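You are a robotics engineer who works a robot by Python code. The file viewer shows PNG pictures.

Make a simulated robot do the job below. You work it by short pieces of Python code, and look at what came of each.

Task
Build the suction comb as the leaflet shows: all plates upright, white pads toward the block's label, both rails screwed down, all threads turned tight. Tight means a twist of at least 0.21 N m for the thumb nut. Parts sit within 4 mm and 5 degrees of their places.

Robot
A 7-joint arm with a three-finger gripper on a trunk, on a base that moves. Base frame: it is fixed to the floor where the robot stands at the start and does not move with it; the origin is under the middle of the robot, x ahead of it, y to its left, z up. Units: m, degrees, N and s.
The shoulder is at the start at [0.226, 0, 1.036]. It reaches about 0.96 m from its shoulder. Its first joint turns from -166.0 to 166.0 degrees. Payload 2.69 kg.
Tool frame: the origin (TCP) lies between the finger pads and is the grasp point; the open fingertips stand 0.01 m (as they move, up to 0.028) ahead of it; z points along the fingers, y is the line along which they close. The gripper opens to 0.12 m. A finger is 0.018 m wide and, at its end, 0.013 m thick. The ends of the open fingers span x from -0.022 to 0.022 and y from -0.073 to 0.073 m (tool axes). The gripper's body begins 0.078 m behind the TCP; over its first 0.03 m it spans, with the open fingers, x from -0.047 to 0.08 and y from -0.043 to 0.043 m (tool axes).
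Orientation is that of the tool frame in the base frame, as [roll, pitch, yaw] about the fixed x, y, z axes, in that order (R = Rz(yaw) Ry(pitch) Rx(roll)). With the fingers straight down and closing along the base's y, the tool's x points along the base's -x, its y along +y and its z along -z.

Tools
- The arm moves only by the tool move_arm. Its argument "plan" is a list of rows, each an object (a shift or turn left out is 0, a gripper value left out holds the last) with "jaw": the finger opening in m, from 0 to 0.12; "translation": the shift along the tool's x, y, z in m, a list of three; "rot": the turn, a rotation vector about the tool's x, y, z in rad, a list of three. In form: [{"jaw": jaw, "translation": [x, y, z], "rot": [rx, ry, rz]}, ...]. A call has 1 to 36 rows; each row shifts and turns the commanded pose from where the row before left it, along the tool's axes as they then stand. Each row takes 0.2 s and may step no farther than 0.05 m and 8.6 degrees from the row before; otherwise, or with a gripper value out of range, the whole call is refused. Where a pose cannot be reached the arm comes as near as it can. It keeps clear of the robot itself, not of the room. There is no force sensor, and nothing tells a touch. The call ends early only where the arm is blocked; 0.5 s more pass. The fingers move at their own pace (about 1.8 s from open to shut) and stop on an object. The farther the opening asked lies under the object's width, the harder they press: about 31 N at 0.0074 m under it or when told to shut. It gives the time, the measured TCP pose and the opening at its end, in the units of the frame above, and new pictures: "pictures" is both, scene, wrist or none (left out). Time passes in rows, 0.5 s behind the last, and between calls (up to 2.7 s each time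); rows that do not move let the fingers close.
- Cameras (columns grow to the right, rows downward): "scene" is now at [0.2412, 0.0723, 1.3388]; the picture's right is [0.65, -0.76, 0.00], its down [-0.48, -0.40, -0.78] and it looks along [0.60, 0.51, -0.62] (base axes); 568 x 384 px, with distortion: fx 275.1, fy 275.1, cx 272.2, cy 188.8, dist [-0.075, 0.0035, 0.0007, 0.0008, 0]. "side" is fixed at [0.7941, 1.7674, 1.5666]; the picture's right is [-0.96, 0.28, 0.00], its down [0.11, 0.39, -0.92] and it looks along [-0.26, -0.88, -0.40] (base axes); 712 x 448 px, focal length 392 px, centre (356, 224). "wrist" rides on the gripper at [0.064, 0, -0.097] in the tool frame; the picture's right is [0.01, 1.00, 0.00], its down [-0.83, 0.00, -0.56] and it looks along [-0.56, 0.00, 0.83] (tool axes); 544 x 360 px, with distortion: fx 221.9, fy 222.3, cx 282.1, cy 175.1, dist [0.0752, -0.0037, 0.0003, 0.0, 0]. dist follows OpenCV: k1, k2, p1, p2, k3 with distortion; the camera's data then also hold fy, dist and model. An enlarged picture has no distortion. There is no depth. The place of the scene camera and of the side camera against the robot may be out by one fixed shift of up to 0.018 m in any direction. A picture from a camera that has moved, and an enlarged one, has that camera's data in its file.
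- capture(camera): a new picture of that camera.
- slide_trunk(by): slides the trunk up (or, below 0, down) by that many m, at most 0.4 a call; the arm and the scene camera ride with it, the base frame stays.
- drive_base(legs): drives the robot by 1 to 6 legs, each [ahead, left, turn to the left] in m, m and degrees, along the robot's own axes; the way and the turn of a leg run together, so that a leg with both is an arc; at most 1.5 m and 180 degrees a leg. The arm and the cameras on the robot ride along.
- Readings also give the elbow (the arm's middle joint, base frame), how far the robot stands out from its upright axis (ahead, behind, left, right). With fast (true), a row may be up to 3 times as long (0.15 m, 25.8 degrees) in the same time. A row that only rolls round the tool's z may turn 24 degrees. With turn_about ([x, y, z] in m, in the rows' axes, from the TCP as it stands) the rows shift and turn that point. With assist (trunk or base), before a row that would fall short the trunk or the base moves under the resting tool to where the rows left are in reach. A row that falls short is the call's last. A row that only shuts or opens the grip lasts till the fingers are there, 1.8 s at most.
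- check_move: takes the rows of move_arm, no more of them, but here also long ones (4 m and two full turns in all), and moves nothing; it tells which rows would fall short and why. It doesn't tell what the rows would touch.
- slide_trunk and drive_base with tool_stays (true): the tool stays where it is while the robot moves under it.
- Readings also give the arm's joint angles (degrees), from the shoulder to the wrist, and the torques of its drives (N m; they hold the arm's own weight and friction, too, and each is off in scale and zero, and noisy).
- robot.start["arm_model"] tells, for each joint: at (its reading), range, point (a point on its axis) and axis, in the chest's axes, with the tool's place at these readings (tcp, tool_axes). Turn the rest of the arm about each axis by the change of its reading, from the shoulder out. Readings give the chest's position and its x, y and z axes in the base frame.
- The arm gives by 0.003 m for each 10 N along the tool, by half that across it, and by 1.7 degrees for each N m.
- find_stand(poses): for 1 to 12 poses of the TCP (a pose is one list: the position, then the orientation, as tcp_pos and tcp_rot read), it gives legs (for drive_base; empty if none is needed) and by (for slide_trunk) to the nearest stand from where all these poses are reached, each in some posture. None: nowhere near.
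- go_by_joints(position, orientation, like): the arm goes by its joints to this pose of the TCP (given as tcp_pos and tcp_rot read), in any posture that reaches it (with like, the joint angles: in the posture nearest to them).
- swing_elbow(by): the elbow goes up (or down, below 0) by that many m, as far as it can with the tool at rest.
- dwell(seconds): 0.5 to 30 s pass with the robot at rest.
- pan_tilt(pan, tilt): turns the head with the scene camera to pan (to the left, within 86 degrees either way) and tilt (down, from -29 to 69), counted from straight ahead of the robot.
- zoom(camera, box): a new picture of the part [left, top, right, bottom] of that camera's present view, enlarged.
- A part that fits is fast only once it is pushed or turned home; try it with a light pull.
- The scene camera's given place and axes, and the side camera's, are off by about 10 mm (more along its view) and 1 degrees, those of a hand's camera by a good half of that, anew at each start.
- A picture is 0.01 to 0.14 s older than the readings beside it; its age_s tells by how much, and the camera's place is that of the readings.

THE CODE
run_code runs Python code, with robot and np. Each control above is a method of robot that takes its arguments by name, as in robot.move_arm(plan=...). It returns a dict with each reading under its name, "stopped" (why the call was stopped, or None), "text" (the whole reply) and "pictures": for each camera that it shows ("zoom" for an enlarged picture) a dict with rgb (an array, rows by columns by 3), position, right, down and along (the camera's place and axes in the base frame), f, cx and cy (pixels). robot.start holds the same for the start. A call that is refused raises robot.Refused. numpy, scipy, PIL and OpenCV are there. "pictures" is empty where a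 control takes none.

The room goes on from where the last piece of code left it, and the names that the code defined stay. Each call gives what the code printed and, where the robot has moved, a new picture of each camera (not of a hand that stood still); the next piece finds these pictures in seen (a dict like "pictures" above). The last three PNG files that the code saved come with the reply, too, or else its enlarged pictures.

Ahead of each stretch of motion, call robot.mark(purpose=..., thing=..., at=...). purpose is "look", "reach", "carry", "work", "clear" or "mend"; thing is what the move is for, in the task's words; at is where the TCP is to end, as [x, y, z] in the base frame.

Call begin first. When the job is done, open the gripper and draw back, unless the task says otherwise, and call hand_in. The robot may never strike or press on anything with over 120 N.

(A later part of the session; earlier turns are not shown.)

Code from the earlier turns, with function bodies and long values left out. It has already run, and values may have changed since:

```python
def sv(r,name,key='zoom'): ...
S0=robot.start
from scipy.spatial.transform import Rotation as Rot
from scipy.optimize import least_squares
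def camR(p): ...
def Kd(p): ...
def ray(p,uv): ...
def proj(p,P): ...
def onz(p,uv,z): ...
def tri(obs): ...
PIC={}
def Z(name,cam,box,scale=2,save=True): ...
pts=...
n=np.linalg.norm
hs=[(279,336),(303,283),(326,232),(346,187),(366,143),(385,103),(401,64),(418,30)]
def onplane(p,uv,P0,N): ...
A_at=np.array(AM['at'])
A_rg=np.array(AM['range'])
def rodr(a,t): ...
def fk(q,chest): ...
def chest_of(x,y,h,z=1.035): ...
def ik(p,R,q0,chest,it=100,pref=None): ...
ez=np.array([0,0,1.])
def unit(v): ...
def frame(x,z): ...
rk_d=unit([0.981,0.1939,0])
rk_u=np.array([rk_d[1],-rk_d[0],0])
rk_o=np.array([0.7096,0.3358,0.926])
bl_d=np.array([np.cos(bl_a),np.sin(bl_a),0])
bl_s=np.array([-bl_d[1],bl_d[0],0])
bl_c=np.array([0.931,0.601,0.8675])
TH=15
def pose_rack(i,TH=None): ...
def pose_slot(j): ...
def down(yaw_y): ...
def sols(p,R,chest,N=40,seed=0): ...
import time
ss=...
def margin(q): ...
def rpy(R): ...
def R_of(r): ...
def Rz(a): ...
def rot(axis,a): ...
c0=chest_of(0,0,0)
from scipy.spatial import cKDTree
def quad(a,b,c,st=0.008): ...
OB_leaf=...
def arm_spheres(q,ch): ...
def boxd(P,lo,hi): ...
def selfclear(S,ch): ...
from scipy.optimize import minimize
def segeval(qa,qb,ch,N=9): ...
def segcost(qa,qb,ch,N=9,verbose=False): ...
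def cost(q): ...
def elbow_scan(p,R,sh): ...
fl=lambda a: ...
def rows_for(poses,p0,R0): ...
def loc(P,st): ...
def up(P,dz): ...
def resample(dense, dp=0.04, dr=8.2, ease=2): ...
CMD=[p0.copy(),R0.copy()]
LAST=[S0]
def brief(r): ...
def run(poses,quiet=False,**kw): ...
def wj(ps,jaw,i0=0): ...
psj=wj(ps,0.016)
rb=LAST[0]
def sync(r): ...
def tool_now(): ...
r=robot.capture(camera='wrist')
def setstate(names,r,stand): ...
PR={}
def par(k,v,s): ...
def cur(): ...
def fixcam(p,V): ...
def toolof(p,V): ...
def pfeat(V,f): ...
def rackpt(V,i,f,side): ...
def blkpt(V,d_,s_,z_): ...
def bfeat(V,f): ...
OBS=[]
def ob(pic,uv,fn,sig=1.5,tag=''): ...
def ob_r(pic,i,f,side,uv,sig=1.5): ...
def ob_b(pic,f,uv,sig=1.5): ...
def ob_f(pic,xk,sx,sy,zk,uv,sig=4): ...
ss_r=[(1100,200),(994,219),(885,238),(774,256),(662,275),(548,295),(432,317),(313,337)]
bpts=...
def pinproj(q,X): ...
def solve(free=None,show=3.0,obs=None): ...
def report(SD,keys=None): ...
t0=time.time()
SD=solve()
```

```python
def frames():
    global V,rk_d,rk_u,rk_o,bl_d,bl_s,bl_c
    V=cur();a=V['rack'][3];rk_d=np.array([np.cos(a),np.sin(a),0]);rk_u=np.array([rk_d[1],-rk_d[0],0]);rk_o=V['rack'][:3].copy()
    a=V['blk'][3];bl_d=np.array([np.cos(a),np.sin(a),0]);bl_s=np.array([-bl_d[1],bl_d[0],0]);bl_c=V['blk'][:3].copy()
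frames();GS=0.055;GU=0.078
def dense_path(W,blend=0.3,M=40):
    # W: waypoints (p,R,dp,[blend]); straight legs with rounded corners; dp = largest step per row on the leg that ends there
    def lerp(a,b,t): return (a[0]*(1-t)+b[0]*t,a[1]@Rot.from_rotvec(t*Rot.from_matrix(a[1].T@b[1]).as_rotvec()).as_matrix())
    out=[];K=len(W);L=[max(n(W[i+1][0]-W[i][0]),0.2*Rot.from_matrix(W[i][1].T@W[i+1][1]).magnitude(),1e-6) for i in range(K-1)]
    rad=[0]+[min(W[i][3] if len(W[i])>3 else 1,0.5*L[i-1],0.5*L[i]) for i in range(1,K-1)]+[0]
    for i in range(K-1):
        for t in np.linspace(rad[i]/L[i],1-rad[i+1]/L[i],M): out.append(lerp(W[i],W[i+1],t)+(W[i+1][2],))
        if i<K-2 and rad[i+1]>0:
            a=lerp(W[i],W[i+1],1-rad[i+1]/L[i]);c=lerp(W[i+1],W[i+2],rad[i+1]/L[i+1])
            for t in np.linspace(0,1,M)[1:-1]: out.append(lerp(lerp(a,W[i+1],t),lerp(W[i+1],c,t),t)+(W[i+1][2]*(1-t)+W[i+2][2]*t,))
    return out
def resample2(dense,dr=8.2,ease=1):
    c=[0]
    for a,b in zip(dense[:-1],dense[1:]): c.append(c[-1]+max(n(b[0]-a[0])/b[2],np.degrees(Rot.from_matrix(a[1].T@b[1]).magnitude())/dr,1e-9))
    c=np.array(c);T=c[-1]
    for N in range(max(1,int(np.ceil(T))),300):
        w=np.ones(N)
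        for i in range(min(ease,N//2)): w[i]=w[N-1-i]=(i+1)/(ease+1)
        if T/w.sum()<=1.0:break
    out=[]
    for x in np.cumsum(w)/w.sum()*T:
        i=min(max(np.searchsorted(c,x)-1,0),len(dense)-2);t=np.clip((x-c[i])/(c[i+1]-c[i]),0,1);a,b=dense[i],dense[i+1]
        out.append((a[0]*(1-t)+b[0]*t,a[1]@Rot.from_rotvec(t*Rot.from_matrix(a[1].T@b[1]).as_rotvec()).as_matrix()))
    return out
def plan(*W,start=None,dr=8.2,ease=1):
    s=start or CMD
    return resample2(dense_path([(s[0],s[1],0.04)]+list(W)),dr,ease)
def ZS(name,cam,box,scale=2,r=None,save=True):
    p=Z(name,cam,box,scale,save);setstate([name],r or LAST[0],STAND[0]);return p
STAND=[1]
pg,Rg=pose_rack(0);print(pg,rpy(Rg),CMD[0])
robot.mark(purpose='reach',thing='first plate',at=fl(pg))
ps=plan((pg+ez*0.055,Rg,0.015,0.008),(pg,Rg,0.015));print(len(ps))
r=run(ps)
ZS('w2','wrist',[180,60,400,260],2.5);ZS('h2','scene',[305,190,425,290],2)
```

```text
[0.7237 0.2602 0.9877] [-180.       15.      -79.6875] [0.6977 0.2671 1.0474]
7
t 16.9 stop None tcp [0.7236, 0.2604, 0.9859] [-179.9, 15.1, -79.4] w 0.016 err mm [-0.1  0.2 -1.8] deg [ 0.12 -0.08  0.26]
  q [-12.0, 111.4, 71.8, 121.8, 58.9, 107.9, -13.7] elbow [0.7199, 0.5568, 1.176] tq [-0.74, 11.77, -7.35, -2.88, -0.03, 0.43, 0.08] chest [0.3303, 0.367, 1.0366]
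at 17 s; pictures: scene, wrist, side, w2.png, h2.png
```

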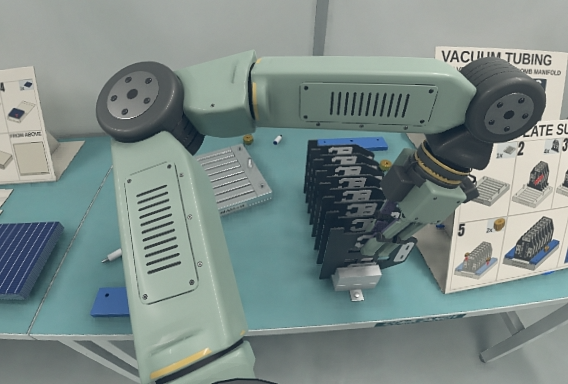

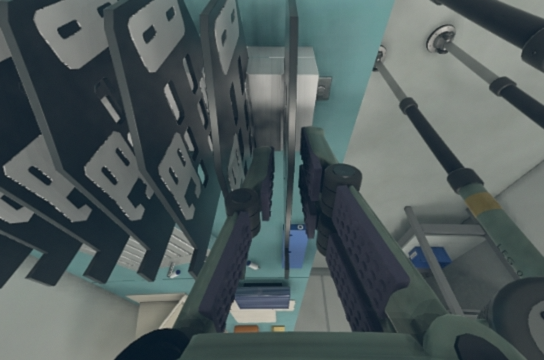

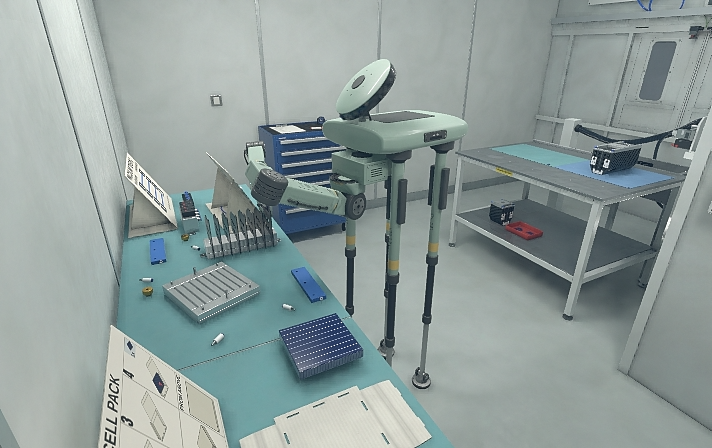

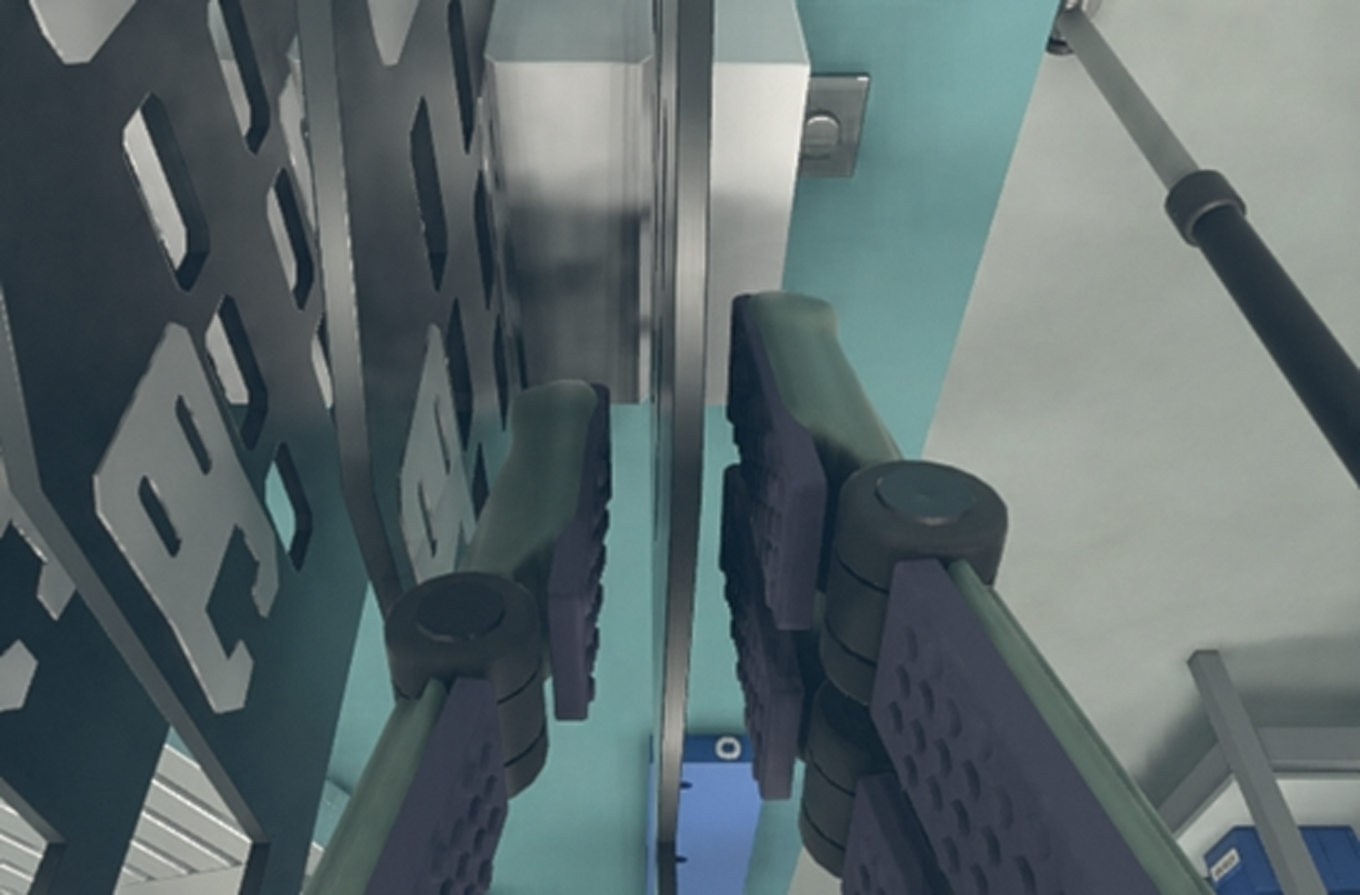

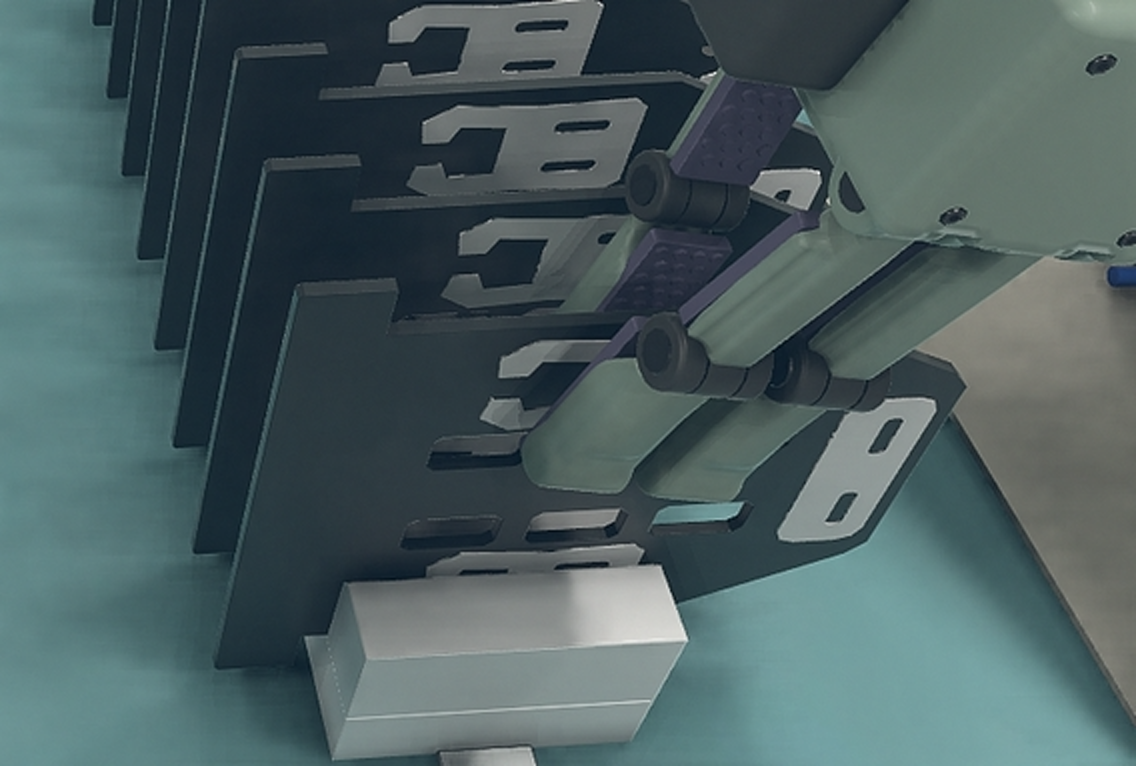

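```python
def ob_rl(pic,i,f1,f2,side,uv,sig=1.5): ob(pic,uv,lambda V,p:(rackpt(V,i,f1,side),rackpt(V,i,f2,side)),sig,'L%d%s%s'%(i,f1,side))
for uv in [(713,30),(708,250),(702,450)]: ob_rl('w2',0,'sh','tip',-1,uv,2)
for uv in [(679,30),(677,250),(675,450)]: ob_rl('w2',0,'sh','tip',1,uv,2)
for i,f,a,b in [(0,'tc',(658,842),(676,842)),(1,'tc',(250,842),(266,842)),(2,'tc',(49,843),(64,843))]: ob_r('w2',i,f,1,a);ob_r('w2',i,f,-1,b)
ob_r('w2',1,'sh',-1,(372,497),4);ob_r('w2',2,'sh',-1,(42,497),4)
for i,f,uv in [(0,'to',(298,295)),(0,'ti',(398,291)),(0,'-to',(216,668)),(0,'tip',(967,386)),(1,'to',(265,171)),(1,'-to',(193,553)),(2,'to',(237,59)),(2,'-to',(174,447))]: ob_r('h2',i,f,-1,uv,2)
SD=solve();report(SD,['wrist_t','wrist_r','scene_t','scene_r','rack','blk','th','pado','pl0']);frames()
t,R=toolof(PIC['w2'],V)
for f in ['to','sh','tip','-to']: print(f,(R.T@(rackpt(V,0,f,0)-t)*1000).round(1))
```

```text
rms 16.09
  out h_blk bFL [243. 705.] [-3.7  3.7]
  out s_blk bBR [169. 521.] [ 0.9 -4.6]
  out w1 r0sh1 [608. 305.] [5.7 0.7]
  out w1 r0sh-1 [628. 305.] [5.8 1. ]
  out w_fing0 ffx2ztip [553.  90.] [12.8  0.7]
  out w2 r1tc1 [250. 842.] [199.3   0.3]
  out w2 r1tc-1 [266. 842.] [200.9   0.3]
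  out w2 r2tc1 [ 49. 843.] [197.4  -0.2]
  out w2 r2tc-1 [ 64. 843.] [200.   -0.2]
scene_t [ 0.3 -1.7 -5.4] +- [5.2 4.9 4.9]
scene_r [ 1.6 -4.5 17.4] +- [1.3 3.1 3. ]
wrist_t [-4.3 -7.1 -4.8] +- [0.5 0.7 1.2]
wrist_r [-3.5  7.1  4.9] +- [2.8 3.9 2.9]
rack [708.7 337.1 933.3 178.6] +- [0.5 0.6 1.2 4.2]
blk [931.3 601.2 880.4 542.5] +- [1.5 1.7 1.3 4.1]
th [2.7] +- [0.1]
pado [1.4] +- [0.2]
pl0 [-0.1  0.3  0.8] +- [0.3 0.2 2.5]
to [-81.3   0.6  -2.7]
sh [ 19.9   1.2 -15.2]
tip [74.   1.6  2. ]
-to [-41.5   0.9 144.8]
at 17 s; pictures: none, as the robot has not moved
```

```python
OBS[:]=[o for o in OBS if not(o[0]=='w2' and o[4][:4] in('r1tc','r2tc'))]
for i,f,a,b in [(2,'tc',(250,842),(266,842)),(3,'tc',(49,843),(64,843))]: ob_r('w2',i,f,1,a);ob_r('w2',i,f,-1,b)
SD=solve();report(SD,['wrist_t','wrist_r','scene_t','scene_r','rack','blk','th','pado','pl0']);frames()
t,R=toolof(PIC['w2'],V)
for f in ['to','sh','tip','-to']: print(f,(R.T@(rackpt(V,0,f,0)-t)*1000).round(1))
dy=(R.T@(rackpt(V,0,'sh',0)-t))[1];print(dy)
assert abs(dy)<0.003
robot.mark(purpose='reach',thing='first plate',at=fl(CMD[0]+CMD[1][:,1]*dy))
P=(CMD[0]+CMD[1][:,1]*dy,CMD[1].copy())
r=run([(P[0],P[1],0.016),(P[0],P[1],0.0)])
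ZS('w3','wrist',[180,60,400,260],2.5);ZS('h3','scene',[305,190,425,290],2)
```

```text
rms 0.85
  out h_blk bFL [243. 705.] [-3.6  3.7]
  out s_blk bBR [169. 521.] [ 1.  -4.7]
  out w_fing0 ffx0ztip [410. 195.] [-12.5   2. ]
  out h1b ffx0ztip [462. 358.] [ -6.7 -13.6]
scene_t [-0.7 -1.7 -4. ] +- [5.4 4.9 4.9]
scene_r [ 0.8 -2.5 19.1] +- [1.3 3.1 3. ]
wrist_t [-4.5 -7.9 -4.5] +- [0.5 0.7 1.2]
wrist_r [-8.   9.2 10.3] +- [2.5 3.8 2.9]
rack [708.6 336.7 933.4 176.6] +- [0.5 0.6 1.2 4.2]
blk [930.5 599.  880.8 540.7] +- [1.5 1.7 1.3 4.2]
th [2.7] +- [0.1]
pado [1.4] +- [0.2]
pl0 [0.  0.2 2.2] +- [0.3 0.2 2.5]
to [-81.    0.5  -2.6]
sh [ 20.    1.3 -14.9]
tip [73.7  1.8  2.2]
-to [-41.4   1.  144.3]
0.0013045855432629926
t 17.8 stop None tcp [0.7221, 0.2594, 0.9856] [-179.9, 15.1, -79.4] w 0.0034 err mm [-0.3 -0.5 -2.1] deg [ 0.12 -0.08  0.26]
  q [-12.0, 111.4, 71.7, 122.0, 58.9, 107.8, -13.8] elbow [0.7199, 0.5568, 1.176] tq [-0.4, 11.87, -7.27, -3.23, -0.11, 0.57, 0.09] chest [0.3303, 0.367, 1.0366]
at 18 s; pictures: scene, wrist, side, w3.png, h3.png
```

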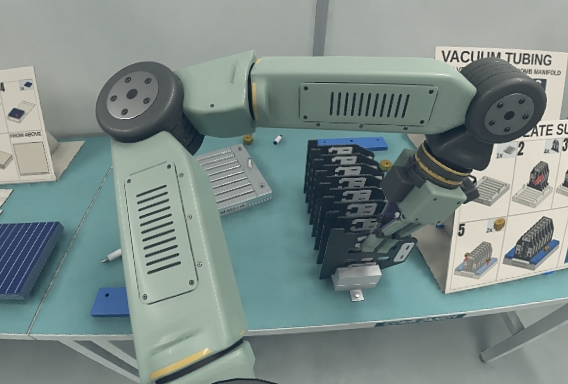

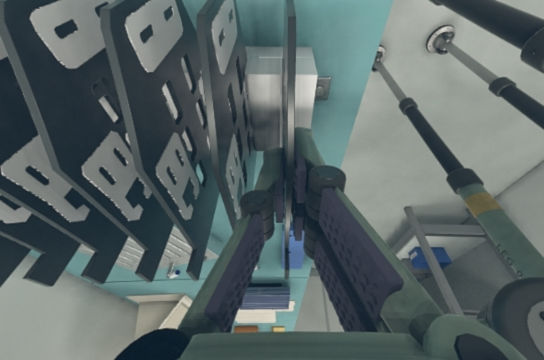

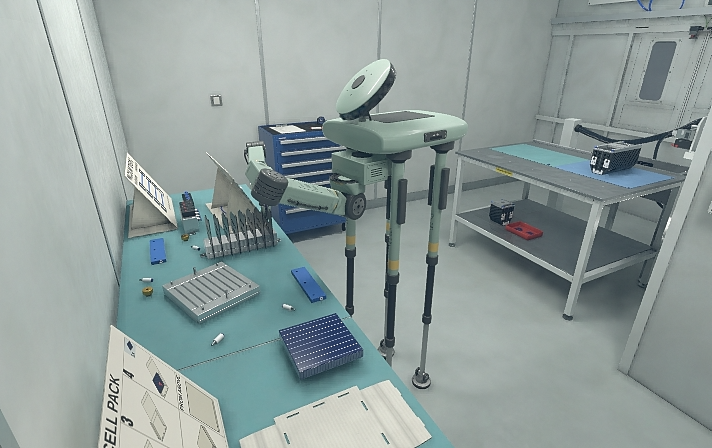

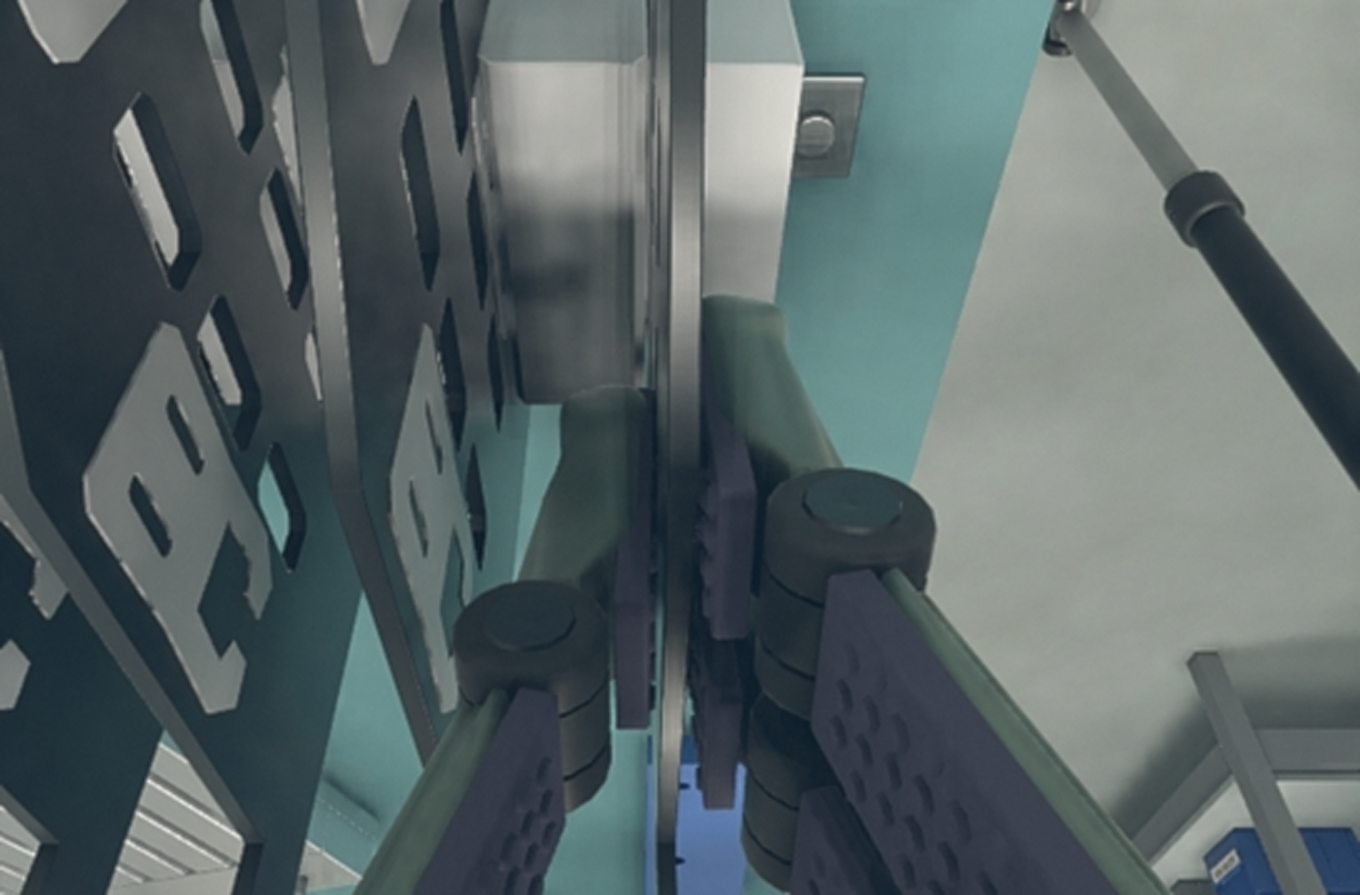

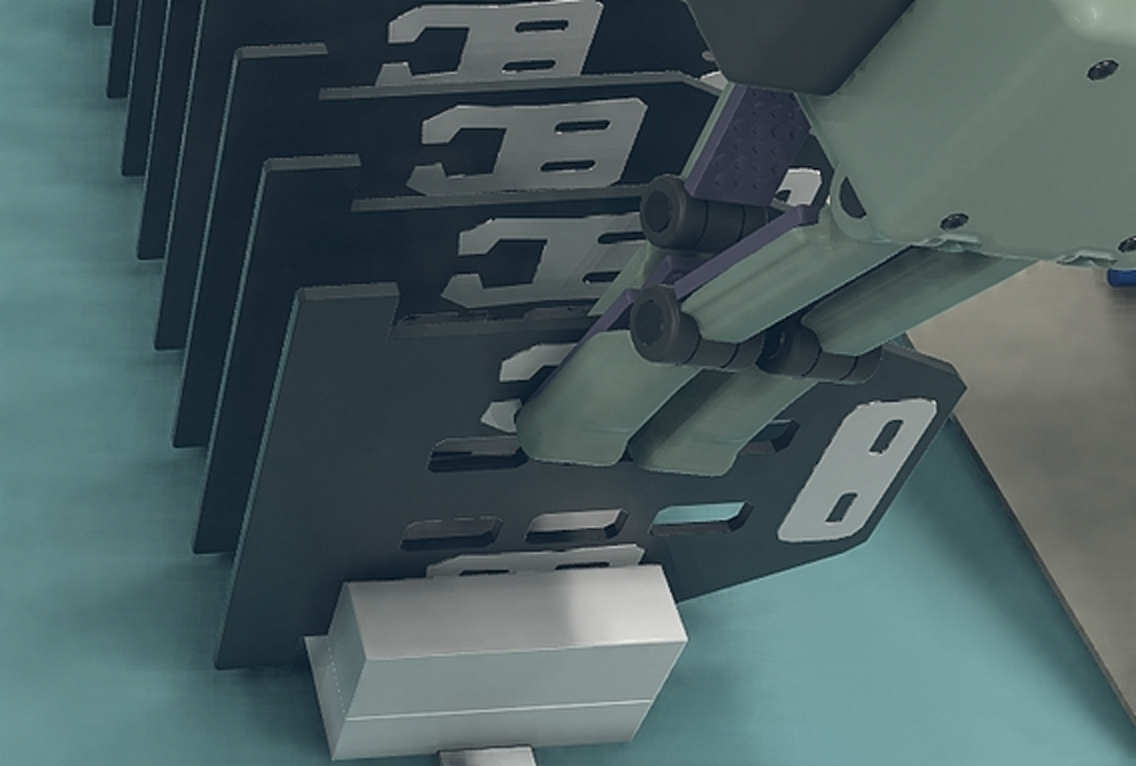

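```python
OUT=np.array([(.077,0),(.077,.0193),(.0623,.0193),(.0623,.1023),(.0345,.148),(.0314,.150)]);OUT=np.vstack([OUT,OUT[::-1]*[-1,1]])
def outline(st=0.006):
    o=[]
    for a,b in zip(OUT,np.roll(OUT,-1,0)):
        k=int(n(b-a)/st)+1;o+=[a+(b-a)*t/k for t in range(k)]
    return np.array(o)
OL=outline()
def plate_in_tool(su,gs=None,gu=None,th=None):
    t=np.radians(TH if th is None else th);s=su[:,0]-(gs or GS);u=su[:,1]-(gu or GU)
    return np.c_[np.cos(t)*u-np.sin(t)*s,0*s,-np.cos(t)*s-np.sin(t)*u]
def boxpts(lo,hi,st=0.012):
    g=[np.linspace(l,h,int((h-l)/st)+2) for l,h in zip(lo,hi)];P=np.array(np.meshgrid(*g)).reshape(3,-1).T
    m=np.zeros(len(P),bool)
    for k in range(3): m|=np.isclose(P[:,k],lo[k])|np.isclose(P[:,k],hi[k])
    return P[m]
def fingerpts(w):
    zt=0.028 if w<0.06 else 0.02;h=w/2
    return np.vstack([boxpts([-.009,-h-.014,-.005],[.009,-h,zt],.008),boxpts([-.0105,-h-.019,-.034],[.0105,-h-.002,-.019],.008),boxpts([-.022,h,-.005],[.022,h+.014,zt],.008),boxpts([-.0235,h+.002,-.034],[.0235,h+.019,-.019],.008)])
BODY=np.vstack([boxpts([-.03,-.043,-.15],[.03,.043,-.078]),boxpts([-.05,-.025,-.135],[-.03,.025,-.09]),boxpts([.052,-.017,-.137],[.082,.017,-.09]),boxpts([-.045,-.045,-.275],[.045,.045,-.15],.02)])
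def obox(o,ax,lo,hi): return (np.array(o),np.array(ax).T,np.array(lo,float),np.array(hi,float))
def sdbox(P,b):
    Q=(P-b[0])@b[1];d=np.maximum(b[2]-Q,Q-b[3]);return n(np.maximum(d,0),axis=1)+np.minimum(d.max(1),0)
def world(rack_from,slot_from):
    zt=bl_c[2]-0.031;ra=[rk_d,rk_u,ez];ba=[bl_d,bl_s,ez];o={}
    o['table']=obox([0.62,0.4,zt],ra,[0,-2,-.05],[0.65,2,0])
    o['rack']=obox(rk_o,ra,[-.02,.022,-.09],[.245,.108,-.030])
    if rack_from<8:
        o['rplates']=obox(rk_o,ra,[.032*rack_from-.002,0,-.077],[.227,.15,.063]);o['rtabs']=obox(rk_o,ra,[.032*rack_from-.002,0,0],[.227,.02,.077])
    o['block']=obox(bl_c,ba,[-.105,-.115,-.03],[.105,.115,0])
    for s in(-1,1):
        o['stud%d'%s]=obox(bl_c+bl_s*.1*s,ba,[-.004,-.004,0],[.004,.004,.028])
        for d in(-1,1):o['pin%d%d'%(s,d)]=obox(bl_c+bl_s*.1*s+bl_d*.08*d,ba,[-.003,-.003,0],[.003,.003,.01])
    if slot_from<8:
        d0=.024*(slot_from-3.5)-.002
        o['bpl']=obox(bl_c,ba,[d0,-.063,0],[.086,.063,.095]);o['bpl2']=obox(bl_c,ba,[d0,-.055,0],[.086,.055,.115]);o['bpl3']=obox(bl_c,ba,[d0,-.043,0],[.086,.043,.132])
    o['cells']=obox([0.72,0.93,zt],ra,[-.12,-.12,0],[.12,.12,.045])
    return o
TL=cKDTree(OB_leaf+[0,0,0.005])
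def clearance(poses,pts,W):
    res={}
    for i,P in enumerate(poses):
        X=pts@P[1].T+P[0]
        for k,b in W.items():
            d=sdbox(X,b).min()
            if k not in res or d<res[k][0]:res[k]=(round(float(d),4),i)
        d=TL.query(X)[0].min()
        if 'leaf' not in res or d<res['leaf'][0]:res['leaf']=(round(float(d),4),i)
    return dict(sorted(res.items(),key=lambda a:a[1][0])[:4])
def slerp(A,B,t): return A@Rot.from_rotvec(t*Rot.from_matrix(A.T@B).as_rotvec()).as_matrix()
def carry_way(i,j,A,B,off,tm=0.5):
    L=(A[0]+ez*0.052,A[1],0.02,0.012)
    M=((L[0]+B[0])/2+off,slerp(A[1],B[1],tm),0.04)
    return [L,M,(B[0],B[1],0.03)]
def best_carry(i,j,A,B,verbose=True):
    W=world(i+1,j+1);pp_=plate_in_tool(OL[::2]);best=None
    for od in (0,-0.02,-0.04,-0.06):
      for oz in (0.02,0.04,0.06,0.08):
        for tm in (0.35,0.5,0.65):
            off=bl_d*od+ez*oz;way=carry_way(i,j,A,B,off,tm)
            dn=dense_path([(A[0],A[1],.04)]+way,M=7);dn=[d for d in dn if n(d[0]-A[0])>0.042]
            m=min(min(sdbox(np.vstack([pp_@P[1].T+P[0] for P in dn]),b).min() for b in W.values()),0.013)
            Ln=sum(n(a[0]-b[0]) for a,b in zip(dn[:-1],dn[1:]));sc=Ln-20*m+0.02*abs(tm-.5)
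            if best is None or sc<best[0]:best=(sc,m,Ln,od,oz,tm,way)
    if verbose:print('carry',np.round(best[:6],3))
    return best[6]
HOV=0.019+0.014
for i in range(8):
    j=7-i;A=pose_rack(i);B=up(pose_slot(j),HOV);way=best_carry(i,j,A,B);ps=plan(*way,start=A)
    print(i,len(ps),clearance(ps[3:],plate_in_tool(OL),world(i+1,j+1)),'\n   ',clearance(ps,np.vstack([BODY,fingerpts(0.003)]),world(i+1,j+1)))
```

```text
carry [ 1.139 -0.031  0.525 -0.06   0.08   0.35 ]
0 20 {'rplates': (-0.0365, 2), 'rtabs': (-0.0093, 4), 'stud-1': (0.0072, 12), 'block': (0.0119, 13)} 
    {'rplates': (0.0145, 1), 'rtabs': (0.0184, 4), 'rack': (0.0618, 0), 'leaf': (0.0624, 0)}
carry [ 1.002 -0.026  0.487 -0.06   0.08   0.65 ]
1 20 {'rplates': (-0.0286, 3), 'rtabs': (-0.0098, 5), 'stud-1': (0.0, 13), 'rack': (0.0083, 0)} 
    {'bpl': (0.0065, 19), 'bpl2': (0.0065, 19), 'bpl3': (0.0065, 19), 'rplates': (0.0145, 1)}
carry [ 0.818 -0.018  0.454 -0.06   0.08   0.35 ]
2 17 {'rplates': (-0.0181, 2), 'rtabs': (-0.0093, 2), 'stud-1': (0.0099, 11), 'block': (0.012, 10)} 
    {'bpl': (0.0065, 16), 'bpl2': (0.0065, 16), 'bpl3': (0.0065, 16), 'rplates': (0.0145, 0)}
carry [ 0.596 -0.008  0.425 -0.06   0.08   0.35 ]
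3 17 {'rplates': (-0.0109, 3), 'rtabs': (-0.0079, 3), 'pin-1-1': (0.0086, 8), 'block': (0.012, 11)} 
    {'bpl': (0.0065, 16), 'bpl2': (0.0065, 16), 'bpl3': (0.0065, 16), 'rplates': (0.0145, 1)}
carry [ 0.42  -0.002  0.384 -0.06   0.04   0.35 ]
4 15 {'rtabs': (-0.0045, 4), 'block': (-0.0028, 7), 'rplates': (-0.0012, 4), 'pin-1-1': (0.0065, 7)} 
    {'bpl': (0.0065, 14), 'bpl2': (0.0065, 14), 'bpl3': (0.0065, 14), 'rplates': (0.0145, 1)}
carry [ 0.302  0.003  0.36  -0.04   0.04   0.5  ]
5 16 {'pin-1-1': (-0.0002, 9), 'block': (0.0067, 8), 'rtabs': (0.0074, 6), 'rplates': (0.0081, 5)} 
    {'bpl': (0.0065, 15), 'bpl2': (0.0065, 15), 'bpl3': (0.0065, 15), 'rplates': (0.0145, 1)}
carry [ 0.286  0.003  0.35  -0.04   0.04   0.5  ]
6 16 {'pin-1-1': (0.0017, 10), 'block': (0.0072, 9), 'rack': (0.0106, 0), 'bpl': (0.022, 12)} 
    {'bpl': (0.0065, 15), 'bpl2': (0.0065, 15), 'bpl3': (0.0065, 15), 'rplates': (0.0145, 1)}
carry [0.277 0.003 0.341 0.    0.04  0.5  ]
7 15 {'block': (0.0068, 8), 'pin-1-1': (0.0096, 9), 'rack': (0.0135, 0), 'pin1-1': (0.0204, 11)} 
    {'bpl': (0.0037, 13), 'bpl2': (0.0042, 13), 'bpl3': (0.0065, 14), 'rack': (0.0621, 0)}
at 18 s; pictures: none, as the robot has not moved
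```

```python
def world(rk,slot_from):
    zt=bl_c[2]-0.031;ra=[rk_d,rk_u,ez];ba=[bl_d,bl_s,ez];o={}
    o['table']=obox([0.62,0.4,zt],ra,[0,-2,-.05],[0.65,2,0])
    o['rack']=obox(rk_o,ra,[-.02,.022,-.09],[.245,.108,-.030])
    if len(rk):
        a,b=.032*min(rk)-.002,.032*max(rk)+.002
        o['rplates']=obox(rk_o,ra,[a,0,-.077],[b,.15,.063]);o['rtabs']=obox(rk_o,ra,[a,0,0],[b,.02,.077])
    o['block']=obox(bl_c,ba,[-.105,-.115,-.03],[.105,.115,0])
    for s in(-1,1):
        o['stud%d'%s]=obox(bl_c+bl_s*.1*s,ba,[-.004,-.004,0],[.004,.004,.028])
        for d in(-1,1):o['pin%d%d'%(s,d)]=obox(bl_c+bl_s*.1*s+bl_d*.08*d,ba,[-.003,-.003,0],[.003,.003,.01])
    if slot_from<8:
        d0=.024*(slot_from-3.5)-.002
        o['bpl']=obox(bl_c,ba,[d0,-.063,0],[.086,.063,.095]);o['bpl2']=obox(bl_c,ba,[d0,-.055,0],[.086,.055,.115]);o['bpl3']=obox(bl_c,ba,[d0,-.043,0],[.086,.043,.132])
    o['cells']=obox([0.72,0.93,zt],ra,[-.12,-.12,0],[.12,.12,.045])
    return o
def bez(P,t):
    P=[np.array(p,float) for p in P]
    while len(P)>1:P=[a*(1-t)+b*t for a,b in zip(P[:-1],P[1:])]
    return P[0]
def yawroll(RA,RB):
    a=np.arctan2(np.cross(RA[:,1],RB[:,1])[2],RA[:,1]@RB[:,1]);Q=rodr(ez,a)
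    return a,Rot.from_matrix((Q@RA).T@RB).as_rotvec()
def curve(L,B,x,M):
    a,rv=yawroll(L[1],B[1]);C1=L[0]+(B[0]-L[0])/3+x[0:3];C2=L[0]+2*(B[0]-L[0])/3+x[3:6];out=[]
    c=np.clip(np.array([1/3,2/3,1/3,2/3])+x[6:10]*5,0,1);m=n(rv);ax=rv/m
    for t in np.linspace(0,1,M):
        out.append((bez([L[0],C1,C2,B[0]],t),rodr(ez,a*bez([0,c[2],c[3],1],t))@L[1]@rodr(ax,m*bez([0,c[0],c[1],1],t))))
    return out
def opt_curve(L,B,W,pts,want=0.018,x0=None,verbose=True):
    def cl(P): 
        X=pts@P[1].T+P[0];return min(sdbox(X,b).min() for b in W.values())
    c0_,c1_=min(cl(L),want),min(cl(B),want);M=15;ts=np.linspace(0,1,M)
    need=np.minimum(want,np.minimum(c0_+ts*0.06,c1_+(1-ts)*0.06))-0.0005
    def f(x):
        cv=curve(L,B,x,M);X=np.array([pts@P[1].T+P[0] for P in cv]).reshape(-1,3)
        d=np.min([sdbox(X,b).reshape(M,-1).min(1) for b in W.values()],axis=0)
        return sum(n(a[0]-b[0]) for a,b in zip(cv[:-1],cv[1:]))+10*np.maximum(need-d,0).sum()+1.0*(x[6:]**2).sum()+0.3*(x[:6]**2).sum()
    if x0 is None:x0=np.array([0,0,.05,0,0,.05,0,0,0,0.])
    o=minimize(f,x0,method='Powell',options=dict(maxfev=900,xtol=2e-2,ftol=3e-3))
    if verbose:print('curve',round(o.fun,3),o.x.round(3))
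    return o.x
def smooth(dense,k=9,it=2):
    P=np.array([d[0] for d in dense]);s=np.r_[0,np.cumsum(n(np.diff(P,axis=0),axis=1)+1e-9)]
    return dense
def join(parts):
    return [p for part in parts for p in part]
def line(A,B,dp,M=12): return [(A[0]*(1-t)+B[0]*t,slerp(A[1],B[1],t),dp) for t in np.linspace(0,1,M)]
def sp(cv,dp): return [(c[0],c[1],dp) for c in cv]
t0=time.time()
A=(CMD[0].copy(),CMD[1].copy());L=up(A,0.047);B=up(pose_slot(7),HOV);W=world(range(1,8),8)
xc=opt_curve(L,B,W,plate_in_tool(OL[::2]),x0=np.array([-.08,.03,.03,-.05,0,.05,0,0,0,0]))
ps=resample2(line(A,L,0.018)+sp(curve(L,B,xc,60),0.035),ease=2)
print(len(ps),time.time()-t0,clearance(ps[4:],plate_in_tool(OL),W),clearance(ps,np.vstack([BODY,fingerpts(0.003)]),W))
for P in ps:print(P[0].round(3),rpy(P[1]).round(0))
print(robot.check_move(plan=rows_for(ps,*CMD))['text'])
```

```text
curve 0.684 [-0.02   0.037  0.363 -0.073 -0.015  0.055 -0.034 -0.003 -0.005  0.   ]
23 4.033759117126465 {'rtabs': (0.0012, 2), 'rplates': (0.0065, 1), 'block': (0.014, 18), 'stud-1': (0.0194, 14)} {'rplates': (0.0143, 0), 'rtabs': (0.0396, 3), 'rack': (0.0575, 0), 'leaf': (0.0606, 0)}
[0.722 0.26  0.994] [-180.   15.  -80.]
[0.722 0.26  1.006] [-180.   15.  -80.]
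[0.722 0.26  1.024] [-180.   15.  -80.]
[0.725 0.266 1.046] [-180.   14.  -79.]
[0.731 0.283 1.076] [-180.   13.  -79.]
[0.737 0.302 1.105] [-180.   11.  -78.]
[0.745 0.323 1.132] [-180.    8.  -77.]
[0.753 0.346 1.156] [-180.    5.  -76.]
[0.763 0.373 1.176] [-180.    1.  -75.]
[0.776 0.403 1.187] [-180.   -5.  -74.]
[0.79  0.435 1.185] [-180.  -12.  -72.]
[0.804 0.464 1.173] [-180.  -19.  -71.]
[0.818 0.491 1.154] [-180.  -26.  -69.]
[0.832 0.514 1.133] [-180.  -32.  -68.]
[0.846 0.537 1.11 ] [-180.  -38.  -67.]
[0.861 0.558 1.087] [-180.  -44.  -65.]
[0.877 0.579 1.064] [-180.  -49.  -64.]
[0.893 0.6   1.042] [-180.  -55.  -63.]
[0.911 0.622 1.021] [-180.  -60.  -62.]
[0.931 0.644 1.002] [-180.  -65.  -61.]
[0.952 0.666 0.986] [-180.  -70.  -60.]
[0.967 0.682 0.977] [-180.  -73.  -59.]
[0.974 0.689 0.973] [-180.  -75.  -59.]
every row is in reach
at 18 s; pictures: scene, wrist, side
```

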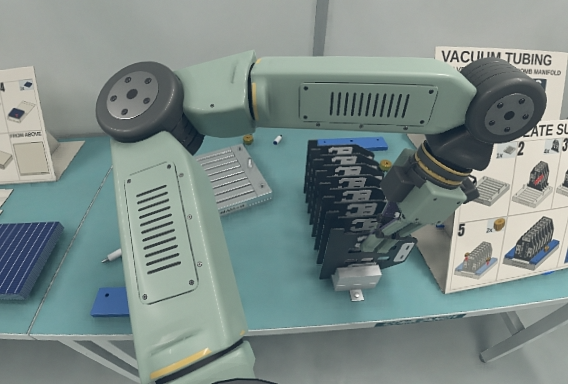

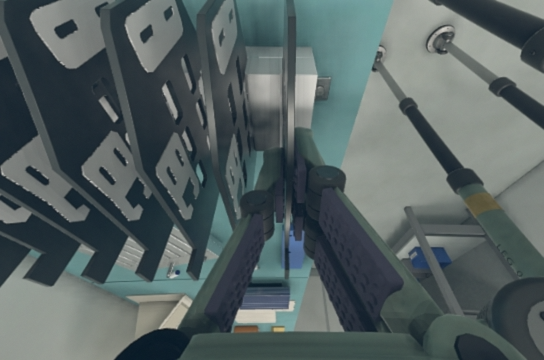

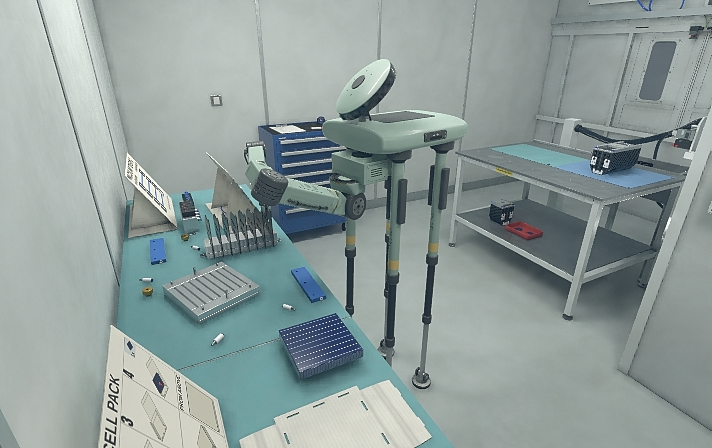

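```python
def opt_curve(L,B,W,pts,want=0.018,x0=None,verbose=True,gens=22):
    def cl(P): 
        X=pts@P[1].T+P[0];return min(sdbox(X,b).min() for b in W.values())
    c0_,c1_=min(cl(L),want),min(cl(B),want);M=17;ts=np.linspace(0,1,M)
    need=np.minimum(want,np.minimum(c0_+ts*0.06,c1_+(1-ts)*0.06))-0.0005
    def f(x):
        cv=curve(L,B,x,M);X=np.array([pts@P[1].T+P[0] for P in cv]).reshape(-1,3)
        d=np.min([sdbox(X,b).reshape(M,-1).min(1) for b in W.values()],axis=0)
        return sum(n(a[0]-b[0]) for a,b in zip(cv[:-1],cv[1:]))+10*np.maximum(need-d,0).sum()+1.0*(x[6:]**2).sum()+0.5*(x[:6]**2).sum()
    m=np.array([0,0,.05,0,0,.05,0,0,0,0.]) if x0 is None else np.array(x0,float)
    C=np.eye(10)*0.03**2;rg=np.random.default_rng(0);best=(f(m),m)
    for g in range(gens):
        X=rg.multivariate_normal(m,C,50);F=np.array([f(x) for x in X]);I=np.argsort(F)[:10]
        if F[I[0]]<best[0]:best=(F[I[0]],X[I[0]])
        D=X[I]-m;C=0.65*C+0.35*D.T@D/10;m=X[I].mean(0)
    if verbose:print('curve',round(best[0],3),best[1].round(3))
    return best[1]
t0=time.time()
xc=opt_curve(L,B,W,plate_in_tool(OL[::2]),x0=np.array([-.11,.03,.03,-.1,0,.06,0,0,-.06,-.03]))
ps=resample2(line(A,L,0.018)+sp(curve(L,B,xc,60),0.035),ease=2)
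print(len(ps),time.time()-t0,clearance(ps[4:],plate_in_tool(OL),W),clearance(ps,np.vstack([BODY,fingerpts(0.003)]),W))
for P in ps:print(P[0].round(3),rpy(P[1]).round(0))
print(robot.check_move(plan=rows_for(ps,*CMD))['text'])
```

```text
curve 0.606 [-0.187  0.135  0.023 -0.061 -0.004  0.069 -0.059  0.024 -0.015 -0.034]
22 7.052729845046997 {'block': (0.014, 17), 'rack': (0.0142, 0), 'rplates': (0.0159, 4), 'rtabs': (0.0159, 4)} {'rplates': (0.0143, 0), 'rtabs': (0.0207, 4), 'rack': (0.0573, 0), 'leaf': (0.0605, 0)}
[0.722 0.26  0.993] [-180.   15.  -80.]
[0.722 0.26  1.005] [-180.   15.  -80.]
[0.722 0.26  1.022] [-180.   15.  -80.]
[0.72  0.268 1.035] [-180.   15.  -80.]
[0.709 0.3   1.035] [-180.   14.  -79.]
[0.701 0.332 1.036] [-180.   12.  -78.]
[0.696 0.365 1.037] [-180.   10.  -77.]
[0.695 0.398 1.038] [-180.    6.  -76.]
[0.699 0.431 1.039] [-180.    1.  -75.]
[0.71  0.463 1.04 ] [-180.   -6.  -74.]
[0.726 0.491 1.04 ] [-180.  -13.  -73.]
[0.747 0.515 1.039] [-180.  -21.  -72.]
[0.769 0.536 1.037] [-180.  -29.  -71.]
[0.795 0.556 1.034] [-180.  -36.  -69.]
[0.822 0.574 1.029] [-180.  -44.  -68.]
[0.849 0.593 1.023] [-180.  -51.  -66.]
[0.876 0.611 1.016] [-180.  -57.  -65.]
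[0.903 0.629 1.007] [-180.  -63.  -64.]
[0.928 0.648 0.997] [-180.  -68.  -62.]
[0.952 0.668 0.986] [-180.  -72.  -61.]
[0.967 0.682 0.977] [-180.  -74.  -60.]
[0.974 0.689 0.973] [-180.  -75.  -59.]
every row is in reach
at 18 s; pictures: scene, wrist, side
```

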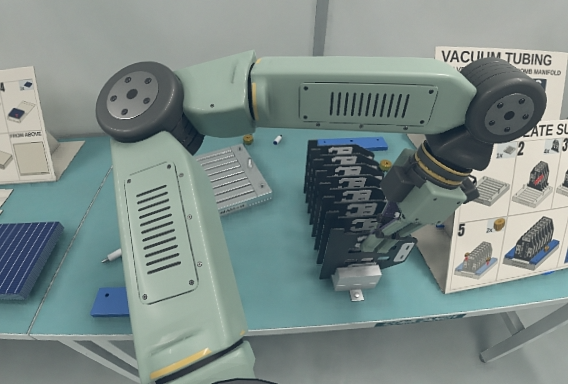

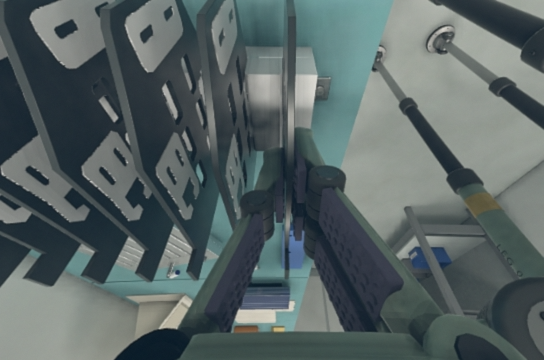

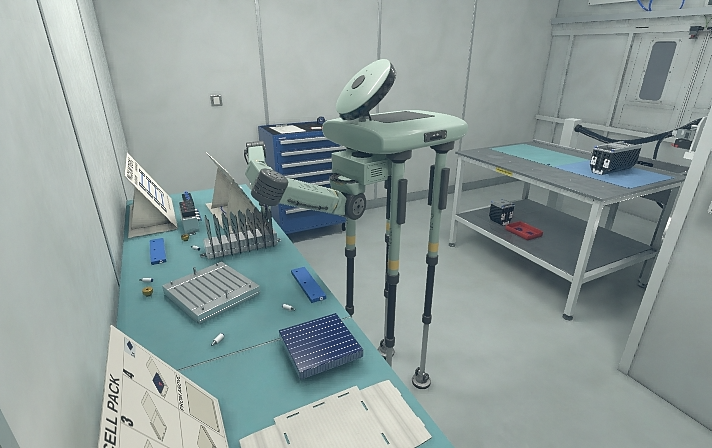

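```python
def chest_now(r=None):
    r=r or LAST[0];return np.array(r['chest position']),np.array(r['chest axes']).T
def sim(ps,q=None,ch=None,show=True):
    ch=ch or chest_now();q=np.array(LAST[0]['joint angles']) if q is None else q;zs=[]
    for i,P in enumerate(ps):
        q,e=ik(P[0],P[1],q,ch,30);f=fk(q,ch);zs.append(f[2][3][2])
        if show and (i%4==0 or i==len(ps)-1):print(i,q.round(),round(e,4),f[2][3].round(2),f[2][5].round(2))
    return q,min(zs)
q,zmin=sim(ps)
assert zmin>1.0
robot.mark(purpose='carry',thing='first plate',at=fl(pose_slot(7)[0]))
r=run(ps)
```

```text
0 [-12. 112.  71. 121.  58. 108. -13.] 0.0 [0.72 0.56 1.18] [0.73 0.2  1.22]
4 [-20. 112.  62. 123.  53. 113. -12.] 0.0 [0.69 0.6  1.19] [0.72 0.24 1.26]
8 [-47.  98.  49. 130.  55. 115.   3.] 0.0 [0.58 0.72 1.11] [0.7  0.43 1.27]
12 [-58.  76.  44. 116.  64. 112.  26.] 0.0 [0.51 0.75 0.98] [0.73 0.64 1.24]
16 [-54.  64.  41.  93.  69. 102.  44.] 0.0 [0.53 0.72 0.9 ] [0.79 0.79 1.14]
20 [-46.  63.  37.  67.  68.  96.  62.] 0.0 [0.57 0.7  0.9 ] [0.85 0.88 1.04]
21 [-45.  63.  37.  64.  68.  95.  64.] 0.0 [0.58 0.7  0.9 ] [0.86 0.88 1.03]
Traceback (most recent call last):
  File "code36", line 11, in <module>
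    assert zmin>1.0
           ^^^^^^^^
AssertionError
at 18 s; pictures: none, as the robot has not moved
```

```python
ps_c=ps
def ikw(p,R,q,ch,w,it=12,bias=None):
    q=np.array(q,float)
    for k in range(it):
        pp_,RR_,pts_,axs=fk(q,ch)
        e=np.r_[p-pp_,0.3*Rot.from_matrix(R@RR_.T).as_rotvec()]
        if n(e)<1e-5 and k>0:break
        J=np.vstack([np.cross(axs,pp_-pts_).T,0.3*axs.T]);ww=np.array(w,float).copy()
        for _ in range(3):
            Ji=(J*ww).T@np.linalg.inv((J*ww)@J.T+1e-6*np.eye(6));dq=np.degrees(Ji@e)
            if bias is not None and k==0:dq+=(np.eye(7)-Ji@J)@(ww*bias(q))
            hit=((q+dq>A_rg[:,1]+.3)&(dq>0)&(q>=A_rg[:,1]))|((q+dq<A_rg[:,0]-.3)&(dq<0)&(q<=A_rg[:,0]))
            if not hit.any():break
            ww[hit]=1e-6
        q=np.clip(q+dq,A_rg[:,0],A_rg[:,1])
    return q,n(e)
def simw(ps,q,ch,w=np.ones(7),bias=None,sub=2):
    out=[];prev=fk(q,ch)[:2]
    for P in ps:
        for t in np.arange(1,sub+1)/sub:
            q,e=ikw(prev[0]*(1-t)+P[0]*t,slerp(prev[1],P[1],t),q,ch,w,bias=bias)
        prev=P;out.append(q)
    return np.array(out)
Q=simw(psj,A_at,c0);print(Q[25].round(),Q[-1].round())
print('real',[76.1, 34.6, -31.3, 94.5, 21.1, 106.9, -127.1],[-11.8,112,61.9,120.1,51.6,115.2,-18.0])
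chn=chest_now()
qa=np.array([-11.8,112,61.9,120.1,51.6,115,-18.0]);pa=fk(qa,chn)[:2]
Q=simw(plan((pg+ez*0.055,Rg,0.015,0.008),(pg,Rg,0.015),start=pa),qa,chn);print(Q[-1].round(1),'real',[-12,111.4,71.8,121.8,58.9,107.9,-13.7])
for g in (0.005,0.02,0.05):
    for nm,ref in [('start',A_at),('mid',A_rg.mean(1))]:
        b=lambda q:g*(ref-q)
        Q=simw(psj,A_at,c0,bias=b);Q2=simw(plan((pg+ez*0.055,Rg,0.015,0.008),(pg,Rg,0.015),start=pa),qa,chn,bias=b);print(g,nm,Q[25].round(),Q[-1].round(),Q2[-1].round())
```

```text
[  75.   34.  -30.   95.   21.  106. -126.] [-12. 113.  62. 120.  51. 115. -18.]
real [76.1, 34.6, -31.3, 94.5, 21.1, 106.9, -127.1] [-11.8, 112, 61.9, 120.1, 51.6, 115.2, -18.0]
[-10.9 108.2  70.2 121.7  60.2 110.8 -15. ] real [-12, 111.4, 71.8, 121.8, 58.9, 107.9, -13.7]
0.005 start [  76.   34.  -31.   95.   21.  106. -127.] [-12. 113.  62. 120.  51. 115. -18.] [-10. 106.  69. 122.  61. 113. -16.]
0.005 mid [  63.   31.  -13.   95.   16.  104. -120.] [-12. 113.  62. 120.  51. 115. -18.] [-11. 108.  70. 122.  60. 111. -15.]
0.02 start [  78.   35.  -34.   95.   22.  107. -128.] [-12. 113.  62. 120.  51. 115. -18.] [ -9. 104.  68. 122.  62. 115. -18.]
0.02 mid [  42.   32.   15.   95.    8.  102. -109.] [-12. 113.  62. 120.  51. 115. -18.] [-11. 109.  71. 122.  60. 110. -14.]
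0.05 start [  81.   36.  -38.   95.   23.  108. -130.] [-12. 113.  62. 120.  51. 115. -18.] [ -9. 104.  68. 122.  62. 115. -18.]
0.05 mid [  29.   35.   33.   95.    3.  101. -101.] [-12. 113.  62. 120.  51. 115. -18.] [-12. 111.  71. 122.  59. 109. -14.]
at 18 s; pictures: none, as the robot has not moved
```

```python
qn=np.array(LAST[0]['joint angles'])
q0,e=ik(A[0],A[1],qn,chn,80,pref=qn+[0,20,0,0,0,0,0]);print(q0.round(),fk(q0,chn)[2][3])
for nm,qq in [('now',qn),('raised',q0)]:
    for bn,b in [('plain',None),('mid',lambda q:0.05*(A_rg.mean(1)-q))]:
        Q=simw(ps_c+[pose_slot(7)],qq,chn,bias=b);print(nm,bn,Q[-1].round(),np.array([fk(q,chn)[2][3][2] for q in Q]).round(2))
# joint-space alternative
qL=simw(ps_c[:4],qn,chn)[-1];qB,e=ik(B[0],B[1],np.array([-51,105,120,68,-20,75,110.]),chn,60);print(qL.round(),qB.round())
```

```text
[-15. 119.  75. 122.  55. 101.  -9.] [0.6939 0.5595 1.2194]
now plain [-45.  60.  38.  64.  69.  95.  67.] [1.18 1.19 1.19 1.2  1.19 1.18 1.16 1.13 1.11 1.07 1.04 1.   0.98 0.95 0.93 0.92 0.9  0.9  0.89 0.89 0.9  0.9  0.88]
now mid [-47.  62.  42.  64.  66.  93.  68.] [1.18 1.19 1.2  1.2  1.2  1.18 1.16 1.14 1.11 1.07 1.04 1.   0.98 0.95 0.93 0.92 0.91 0.9  0.9  0.9  0.9  0.9  0.89]
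raised plain [-47.  62.  42.  64.  66.  93.  68.] [1.22 1.23 1.23 1.23 1.23 1.21 1.19 1.16 1.13 1.09 1.05 1.02 0.99 0.97 0.94 0.93 0.91 0.9  0.9  0.9  0.9  0.9  0.89]
raised mid [-47.  62.  42.  64.  65.  93.  68.] [1.22 1.22 1.23 1.23 1.22 1.2  1.18 1.15 1.12 1.08 1.04 1.01 0.98 0.96 0.94 0.92 0.91 0.9  0.9  0.9  0.9  0.9  0.89]
[-14. 114.  66. 119.  54. 112. -12.] [-53. 108. 122.  64. -20.  76. 106.]
at 18 s; pictures: none, as the robot has not moved
```

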